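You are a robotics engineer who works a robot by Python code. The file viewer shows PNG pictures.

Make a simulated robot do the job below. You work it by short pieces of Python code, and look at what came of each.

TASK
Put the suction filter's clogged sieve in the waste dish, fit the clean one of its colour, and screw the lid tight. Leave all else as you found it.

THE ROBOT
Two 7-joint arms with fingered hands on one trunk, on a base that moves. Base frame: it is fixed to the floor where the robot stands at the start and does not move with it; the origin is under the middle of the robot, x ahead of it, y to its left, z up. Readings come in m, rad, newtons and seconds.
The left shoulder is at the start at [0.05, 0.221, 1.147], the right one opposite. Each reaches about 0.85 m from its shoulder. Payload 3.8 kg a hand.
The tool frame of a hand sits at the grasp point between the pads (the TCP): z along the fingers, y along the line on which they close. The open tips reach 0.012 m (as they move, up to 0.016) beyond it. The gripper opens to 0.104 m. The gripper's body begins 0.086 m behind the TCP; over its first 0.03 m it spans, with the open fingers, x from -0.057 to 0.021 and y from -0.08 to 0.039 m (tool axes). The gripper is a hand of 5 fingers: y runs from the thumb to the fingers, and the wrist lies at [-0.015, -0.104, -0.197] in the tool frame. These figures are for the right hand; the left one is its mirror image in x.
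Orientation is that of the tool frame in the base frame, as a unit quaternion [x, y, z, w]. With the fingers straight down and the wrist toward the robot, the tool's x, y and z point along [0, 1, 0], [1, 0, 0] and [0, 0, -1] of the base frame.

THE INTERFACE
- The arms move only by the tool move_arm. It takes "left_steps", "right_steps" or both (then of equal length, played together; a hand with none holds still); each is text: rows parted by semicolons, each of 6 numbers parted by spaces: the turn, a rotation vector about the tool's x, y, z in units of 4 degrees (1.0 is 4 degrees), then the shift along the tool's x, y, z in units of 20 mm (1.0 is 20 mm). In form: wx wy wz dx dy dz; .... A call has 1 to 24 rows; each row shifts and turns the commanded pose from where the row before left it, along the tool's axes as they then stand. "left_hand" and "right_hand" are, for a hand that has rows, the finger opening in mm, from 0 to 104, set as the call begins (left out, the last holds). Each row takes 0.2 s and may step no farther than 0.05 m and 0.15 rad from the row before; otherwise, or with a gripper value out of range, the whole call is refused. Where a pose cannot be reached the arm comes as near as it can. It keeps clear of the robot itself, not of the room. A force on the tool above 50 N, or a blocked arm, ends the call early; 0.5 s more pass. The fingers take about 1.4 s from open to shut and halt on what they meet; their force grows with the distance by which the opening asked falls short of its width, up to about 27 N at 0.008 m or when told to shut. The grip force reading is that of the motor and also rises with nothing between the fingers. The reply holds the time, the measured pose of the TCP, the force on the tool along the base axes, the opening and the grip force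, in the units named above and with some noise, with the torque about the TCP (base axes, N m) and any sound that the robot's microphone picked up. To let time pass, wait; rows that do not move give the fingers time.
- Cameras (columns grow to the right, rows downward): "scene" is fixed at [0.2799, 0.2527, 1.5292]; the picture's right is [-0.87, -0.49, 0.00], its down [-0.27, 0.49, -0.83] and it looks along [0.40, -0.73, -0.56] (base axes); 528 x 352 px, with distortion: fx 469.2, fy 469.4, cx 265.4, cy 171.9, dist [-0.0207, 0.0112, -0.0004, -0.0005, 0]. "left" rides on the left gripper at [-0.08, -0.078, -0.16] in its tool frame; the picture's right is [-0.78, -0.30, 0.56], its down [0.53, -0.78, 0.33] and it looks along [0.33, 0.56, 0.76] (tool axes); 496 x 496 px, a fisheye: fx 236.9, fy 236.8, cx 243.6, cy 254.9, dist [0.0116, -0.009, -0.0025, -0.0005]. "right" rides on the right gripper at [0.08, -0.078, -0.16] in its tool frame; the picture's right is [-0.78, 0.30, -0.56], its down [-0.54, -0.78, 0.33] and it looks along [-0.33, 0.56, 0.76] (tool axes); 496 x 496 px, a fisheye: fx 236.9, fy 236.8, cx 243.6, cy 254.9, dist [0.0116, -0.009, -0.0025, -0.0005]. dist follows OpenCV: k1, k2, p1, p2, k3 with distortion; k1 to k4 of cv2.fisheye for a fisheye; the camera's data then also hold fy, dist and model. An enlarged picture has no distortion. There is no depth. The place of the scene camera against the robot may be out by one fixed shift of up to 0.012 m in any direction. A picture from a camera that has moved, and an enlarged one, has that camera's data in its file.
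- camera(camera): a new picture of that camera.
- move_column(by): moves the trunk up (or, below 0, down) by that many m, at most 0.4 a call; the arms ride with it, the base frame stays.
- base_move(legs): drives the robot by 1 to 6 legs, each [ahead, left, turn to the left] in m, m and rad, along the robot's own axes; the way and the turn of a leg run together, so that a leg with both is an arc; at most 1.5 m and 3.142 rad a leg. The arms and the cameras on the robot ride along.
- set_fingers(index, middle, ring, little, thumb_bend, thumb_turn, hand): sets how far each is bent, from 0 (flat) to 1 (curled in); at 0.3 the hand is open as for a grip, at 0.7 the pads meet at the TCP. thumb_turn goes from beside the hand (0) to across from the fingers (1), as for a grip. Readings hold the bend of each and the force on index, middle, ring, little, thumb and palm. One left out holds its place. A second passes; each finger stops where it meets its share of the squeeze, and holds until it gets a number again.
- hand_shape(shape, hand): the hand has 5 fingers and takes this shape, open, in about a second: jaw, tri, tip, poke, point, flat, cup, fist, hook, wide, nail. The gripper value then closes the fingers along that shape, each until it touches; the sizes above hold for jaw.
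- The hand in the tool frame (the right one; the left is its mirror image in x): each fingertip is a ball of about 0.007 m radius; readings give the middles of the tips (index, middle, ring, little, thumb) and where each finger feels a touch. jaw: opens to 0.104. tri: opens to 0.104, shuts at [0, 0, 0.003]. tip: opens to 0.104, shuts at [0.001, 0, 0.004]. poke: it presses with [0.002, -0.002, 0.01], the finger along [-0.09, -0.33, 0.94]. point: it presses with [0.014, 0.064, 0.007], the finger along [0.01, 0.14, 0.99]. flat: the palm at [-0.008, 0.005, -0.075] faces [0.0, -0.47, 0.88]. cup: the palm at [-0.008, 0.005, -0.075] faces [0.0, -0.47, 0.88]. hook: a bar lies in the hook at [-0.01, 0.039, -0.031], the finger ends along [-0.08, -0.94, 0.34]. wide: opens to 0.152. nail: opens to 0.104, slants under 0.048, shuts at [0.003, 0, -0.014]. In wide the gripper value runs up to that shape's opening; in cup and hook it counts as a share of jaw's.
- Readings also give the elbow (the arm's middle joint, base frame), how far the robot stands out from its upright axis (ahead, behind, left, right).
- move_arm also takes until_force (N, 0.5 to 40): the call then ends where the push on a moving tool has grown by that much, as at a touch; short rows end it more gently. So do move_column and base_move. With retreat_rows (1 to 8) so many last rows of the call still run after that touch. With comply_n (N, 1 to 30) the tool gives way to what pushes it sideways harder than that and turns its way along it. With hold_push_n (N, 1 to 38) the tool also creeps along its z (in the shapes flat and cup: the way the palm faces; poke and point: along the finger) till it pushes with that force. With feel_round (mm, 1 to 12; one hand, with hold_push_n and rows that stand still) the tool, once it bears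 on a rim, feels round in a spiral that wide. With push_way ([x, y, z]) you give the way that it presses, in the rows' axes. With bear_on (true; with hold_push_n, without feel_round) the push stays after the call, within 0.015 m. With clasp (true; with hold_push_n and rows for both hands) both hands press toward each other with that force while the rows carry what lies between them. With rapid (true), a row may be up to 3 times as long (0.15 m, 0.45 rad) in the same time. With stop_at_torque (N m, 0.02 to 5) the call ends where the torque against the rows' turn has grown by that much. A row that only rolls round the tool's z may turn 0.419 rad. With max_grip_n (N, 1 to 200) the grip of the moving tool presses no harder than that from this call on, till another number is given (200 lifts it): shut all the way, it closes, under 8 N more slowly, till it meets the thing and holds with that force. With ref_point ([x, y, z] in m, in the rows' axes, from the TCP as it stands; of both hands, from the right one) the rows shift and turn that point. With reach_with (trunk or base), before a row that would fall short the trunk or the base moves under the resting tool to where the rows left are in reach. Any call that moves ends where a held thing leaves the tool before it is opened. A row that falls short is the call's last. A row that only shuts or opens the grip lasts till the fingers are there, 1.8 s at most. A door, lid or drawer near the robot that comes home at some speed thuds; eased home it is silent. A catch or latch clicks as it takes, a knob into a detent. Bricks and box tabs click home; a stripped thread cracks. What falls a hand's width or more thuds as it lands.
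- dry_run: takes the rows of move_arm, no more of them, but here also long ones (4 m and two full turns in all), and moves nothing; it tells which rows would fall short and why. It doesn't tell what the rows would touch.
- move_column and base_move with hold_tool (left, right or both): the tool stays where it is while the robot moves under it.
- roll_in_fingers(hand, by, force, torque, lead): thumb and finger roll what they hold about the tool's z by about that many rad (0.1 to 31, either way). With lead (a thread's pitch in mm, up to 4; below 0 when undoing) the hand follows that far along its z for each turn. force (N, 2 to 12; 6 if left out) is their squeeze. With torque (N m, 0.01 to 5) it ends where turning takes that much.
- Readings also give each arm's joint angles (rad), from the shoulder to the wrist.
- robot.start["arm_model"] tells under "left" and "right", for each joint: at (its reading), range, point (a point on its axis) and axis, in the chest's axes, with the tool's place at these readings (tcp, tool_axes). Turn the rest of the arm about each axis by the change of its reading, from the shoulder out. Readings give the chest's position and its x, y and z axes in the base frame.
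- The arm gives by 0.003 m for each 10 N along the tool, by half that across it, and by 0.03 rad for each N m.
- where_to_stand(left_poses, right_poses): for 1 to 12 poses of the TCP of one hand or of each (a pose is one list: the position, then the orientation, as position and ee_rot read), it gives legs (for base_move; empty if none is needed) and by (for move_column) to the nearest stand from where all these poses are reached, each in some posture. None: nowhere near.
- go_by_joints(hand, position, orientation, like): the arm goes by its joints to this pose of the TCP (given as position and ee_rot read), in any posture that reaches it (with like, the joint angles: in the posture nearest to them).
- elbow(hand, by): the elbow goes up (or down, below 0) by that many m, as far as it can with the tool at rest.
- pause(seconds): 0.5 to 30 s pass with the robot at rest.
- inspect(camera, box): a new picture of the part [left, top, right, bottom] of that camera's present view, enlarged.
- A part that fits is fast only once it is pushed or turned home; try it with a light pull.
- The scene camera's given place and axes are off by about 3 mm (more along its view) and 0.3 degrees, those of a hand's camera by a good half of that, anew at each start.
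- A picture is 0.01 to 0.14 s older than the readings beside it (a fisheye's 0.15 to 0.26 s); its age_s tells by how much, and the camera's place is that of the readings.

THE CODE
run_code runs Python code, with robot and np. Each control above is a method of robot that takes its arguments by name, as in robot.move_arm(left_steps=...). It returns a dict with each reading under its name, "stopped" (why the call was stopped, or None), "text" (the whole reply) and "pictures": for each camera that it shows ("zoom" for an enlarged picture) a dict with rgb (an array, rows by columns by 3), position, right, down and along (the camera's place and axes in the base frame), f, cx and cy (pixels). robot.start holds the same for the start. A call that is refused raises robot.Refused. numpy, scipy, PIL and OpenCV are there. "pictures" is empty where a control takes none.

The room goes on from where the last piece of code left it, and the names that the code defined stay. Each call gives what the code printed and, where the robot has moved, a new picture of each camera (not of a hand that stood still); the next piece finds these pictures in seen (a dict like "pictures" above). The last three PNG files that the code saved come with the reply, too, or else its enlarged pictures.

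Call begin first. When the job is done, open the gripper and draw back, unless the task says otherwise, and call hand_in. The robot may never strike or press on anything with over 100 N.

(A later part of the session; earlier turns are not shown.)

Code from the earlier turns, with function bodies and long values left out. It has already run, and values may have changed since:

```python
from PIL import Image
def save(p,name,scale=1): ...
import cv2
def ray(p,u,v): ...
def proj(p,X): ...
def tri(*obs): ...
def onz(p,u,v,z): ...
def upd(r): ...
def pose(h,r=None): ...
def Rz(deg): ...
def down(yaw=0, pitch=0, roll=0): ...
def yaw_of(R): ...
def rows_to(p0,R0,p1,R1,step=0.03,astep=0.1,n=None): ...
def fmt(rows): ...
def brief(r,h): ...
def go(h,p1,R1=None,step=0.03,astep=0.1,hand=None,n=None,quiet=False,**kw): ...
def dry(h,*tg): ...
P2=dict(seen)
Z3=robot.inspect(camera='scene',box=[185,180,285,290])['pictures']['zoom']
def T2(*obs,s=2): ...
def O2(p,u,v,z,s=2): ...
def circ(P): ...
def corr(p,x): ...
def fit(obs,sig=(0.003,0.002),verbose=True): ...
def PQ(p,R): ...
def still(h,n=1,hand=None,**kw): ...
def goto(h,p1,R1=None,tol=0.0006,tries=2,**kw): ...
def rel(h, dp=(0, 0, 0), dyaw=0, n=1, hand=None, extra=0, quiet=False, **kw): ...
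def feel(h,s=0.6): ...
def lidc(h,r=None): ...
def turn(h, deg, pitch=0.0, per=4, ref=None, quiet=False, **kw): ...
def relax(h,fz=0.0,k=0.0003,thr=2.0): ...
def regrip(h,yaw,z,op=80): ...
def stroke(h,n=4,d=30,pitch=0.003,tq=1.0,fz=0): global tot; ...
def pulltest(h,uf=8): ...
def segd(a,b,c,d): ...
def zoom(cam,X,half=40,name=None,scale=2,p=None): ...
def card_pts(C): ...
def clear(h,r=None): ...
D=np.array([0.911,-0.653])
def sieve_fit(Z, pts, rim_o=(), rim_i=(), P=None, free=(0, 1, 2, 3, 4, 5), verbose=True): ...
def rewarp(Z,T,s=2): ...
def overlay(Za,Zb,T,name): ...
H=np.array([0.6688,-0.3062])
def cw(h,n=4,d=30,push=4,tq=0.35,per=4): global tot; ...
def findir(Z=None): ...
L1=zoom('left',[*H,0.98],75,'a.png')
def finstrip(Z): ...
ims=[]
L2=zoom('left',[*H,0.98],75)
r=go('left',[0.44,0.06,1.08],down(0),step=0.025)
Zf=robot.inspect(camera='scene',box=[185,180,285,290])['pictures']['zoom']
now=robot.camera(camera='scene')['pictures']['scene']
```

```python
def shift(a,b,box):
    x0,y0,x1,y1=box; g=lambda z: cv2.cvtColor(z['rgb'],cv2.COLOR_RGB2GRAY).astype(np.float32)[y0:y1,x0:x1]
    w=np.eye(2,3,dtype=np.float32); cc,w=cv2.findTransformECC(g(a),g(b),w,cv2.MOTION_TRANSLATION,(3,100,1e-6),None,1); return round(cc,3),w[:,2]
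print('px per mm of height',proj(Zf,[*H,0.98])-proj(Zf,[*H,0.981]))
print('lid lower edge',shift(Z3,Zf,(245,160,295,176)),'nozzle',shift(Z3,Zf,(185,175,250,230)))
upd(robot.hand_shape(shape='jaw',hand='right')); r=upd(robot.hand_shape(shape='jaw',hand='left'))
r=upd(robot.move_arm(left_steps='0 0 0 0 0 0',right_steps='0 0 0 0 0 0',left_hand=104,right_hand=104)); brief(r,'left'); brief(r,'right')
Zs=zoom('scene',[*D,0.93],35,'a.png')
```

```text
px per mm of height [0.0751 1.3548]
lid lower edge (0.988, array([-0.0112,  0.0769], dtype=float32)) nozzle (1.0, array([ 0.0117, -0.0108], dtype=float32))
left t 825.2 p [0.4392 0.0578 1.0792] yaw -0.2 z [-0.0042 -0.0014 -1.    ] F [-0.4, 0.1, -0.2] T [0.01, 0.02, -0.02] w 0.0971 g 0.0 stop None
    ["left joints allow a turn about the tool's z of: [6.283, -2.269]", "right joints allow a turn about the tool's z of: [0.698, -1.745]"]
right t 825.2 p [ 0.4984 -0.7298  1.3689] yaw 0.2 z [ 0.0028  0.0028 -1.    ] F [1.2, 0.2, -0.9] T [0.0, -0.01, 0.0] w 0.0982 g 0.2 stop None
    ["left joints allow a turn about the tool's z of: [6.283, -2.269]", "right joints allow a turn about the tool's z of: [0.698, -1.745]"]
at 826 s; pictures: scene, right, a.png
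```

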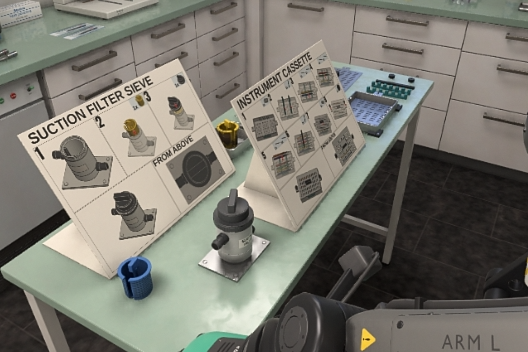

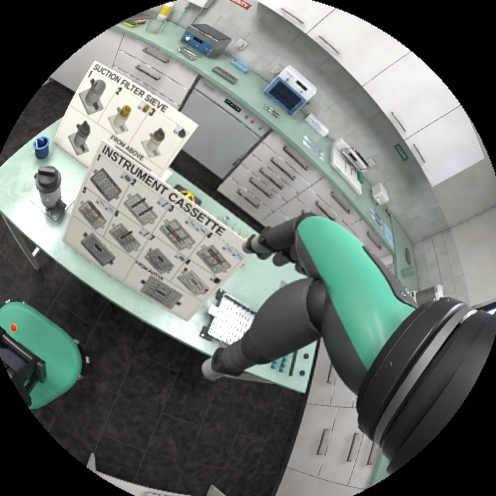

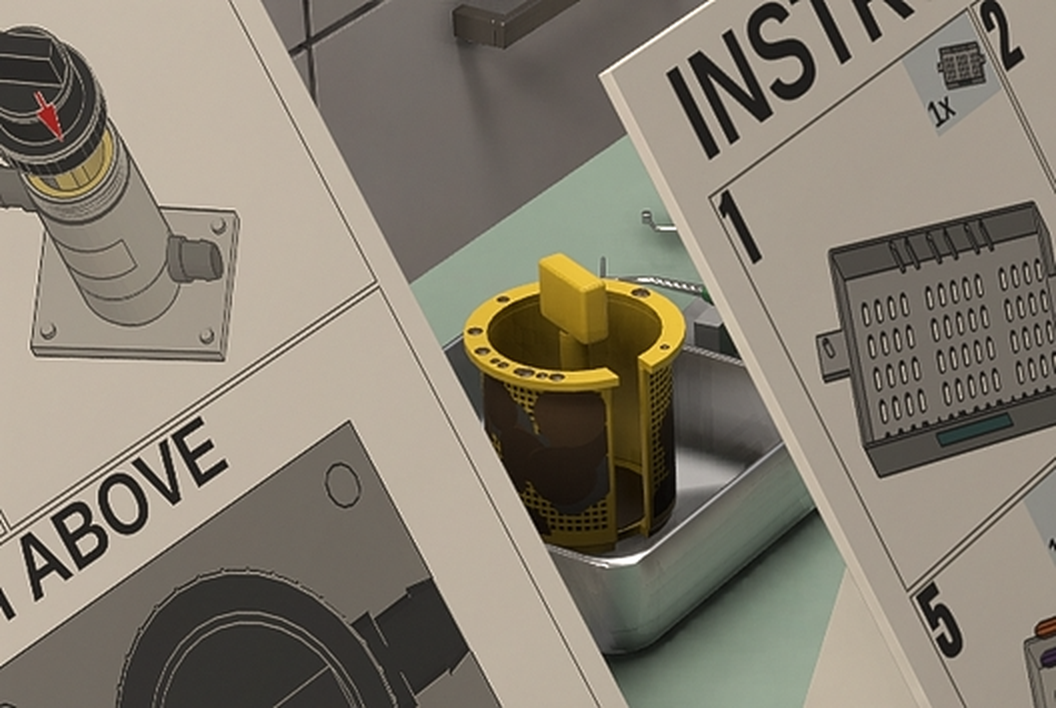

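Request:
hand_in()

```text
Handed in.
```

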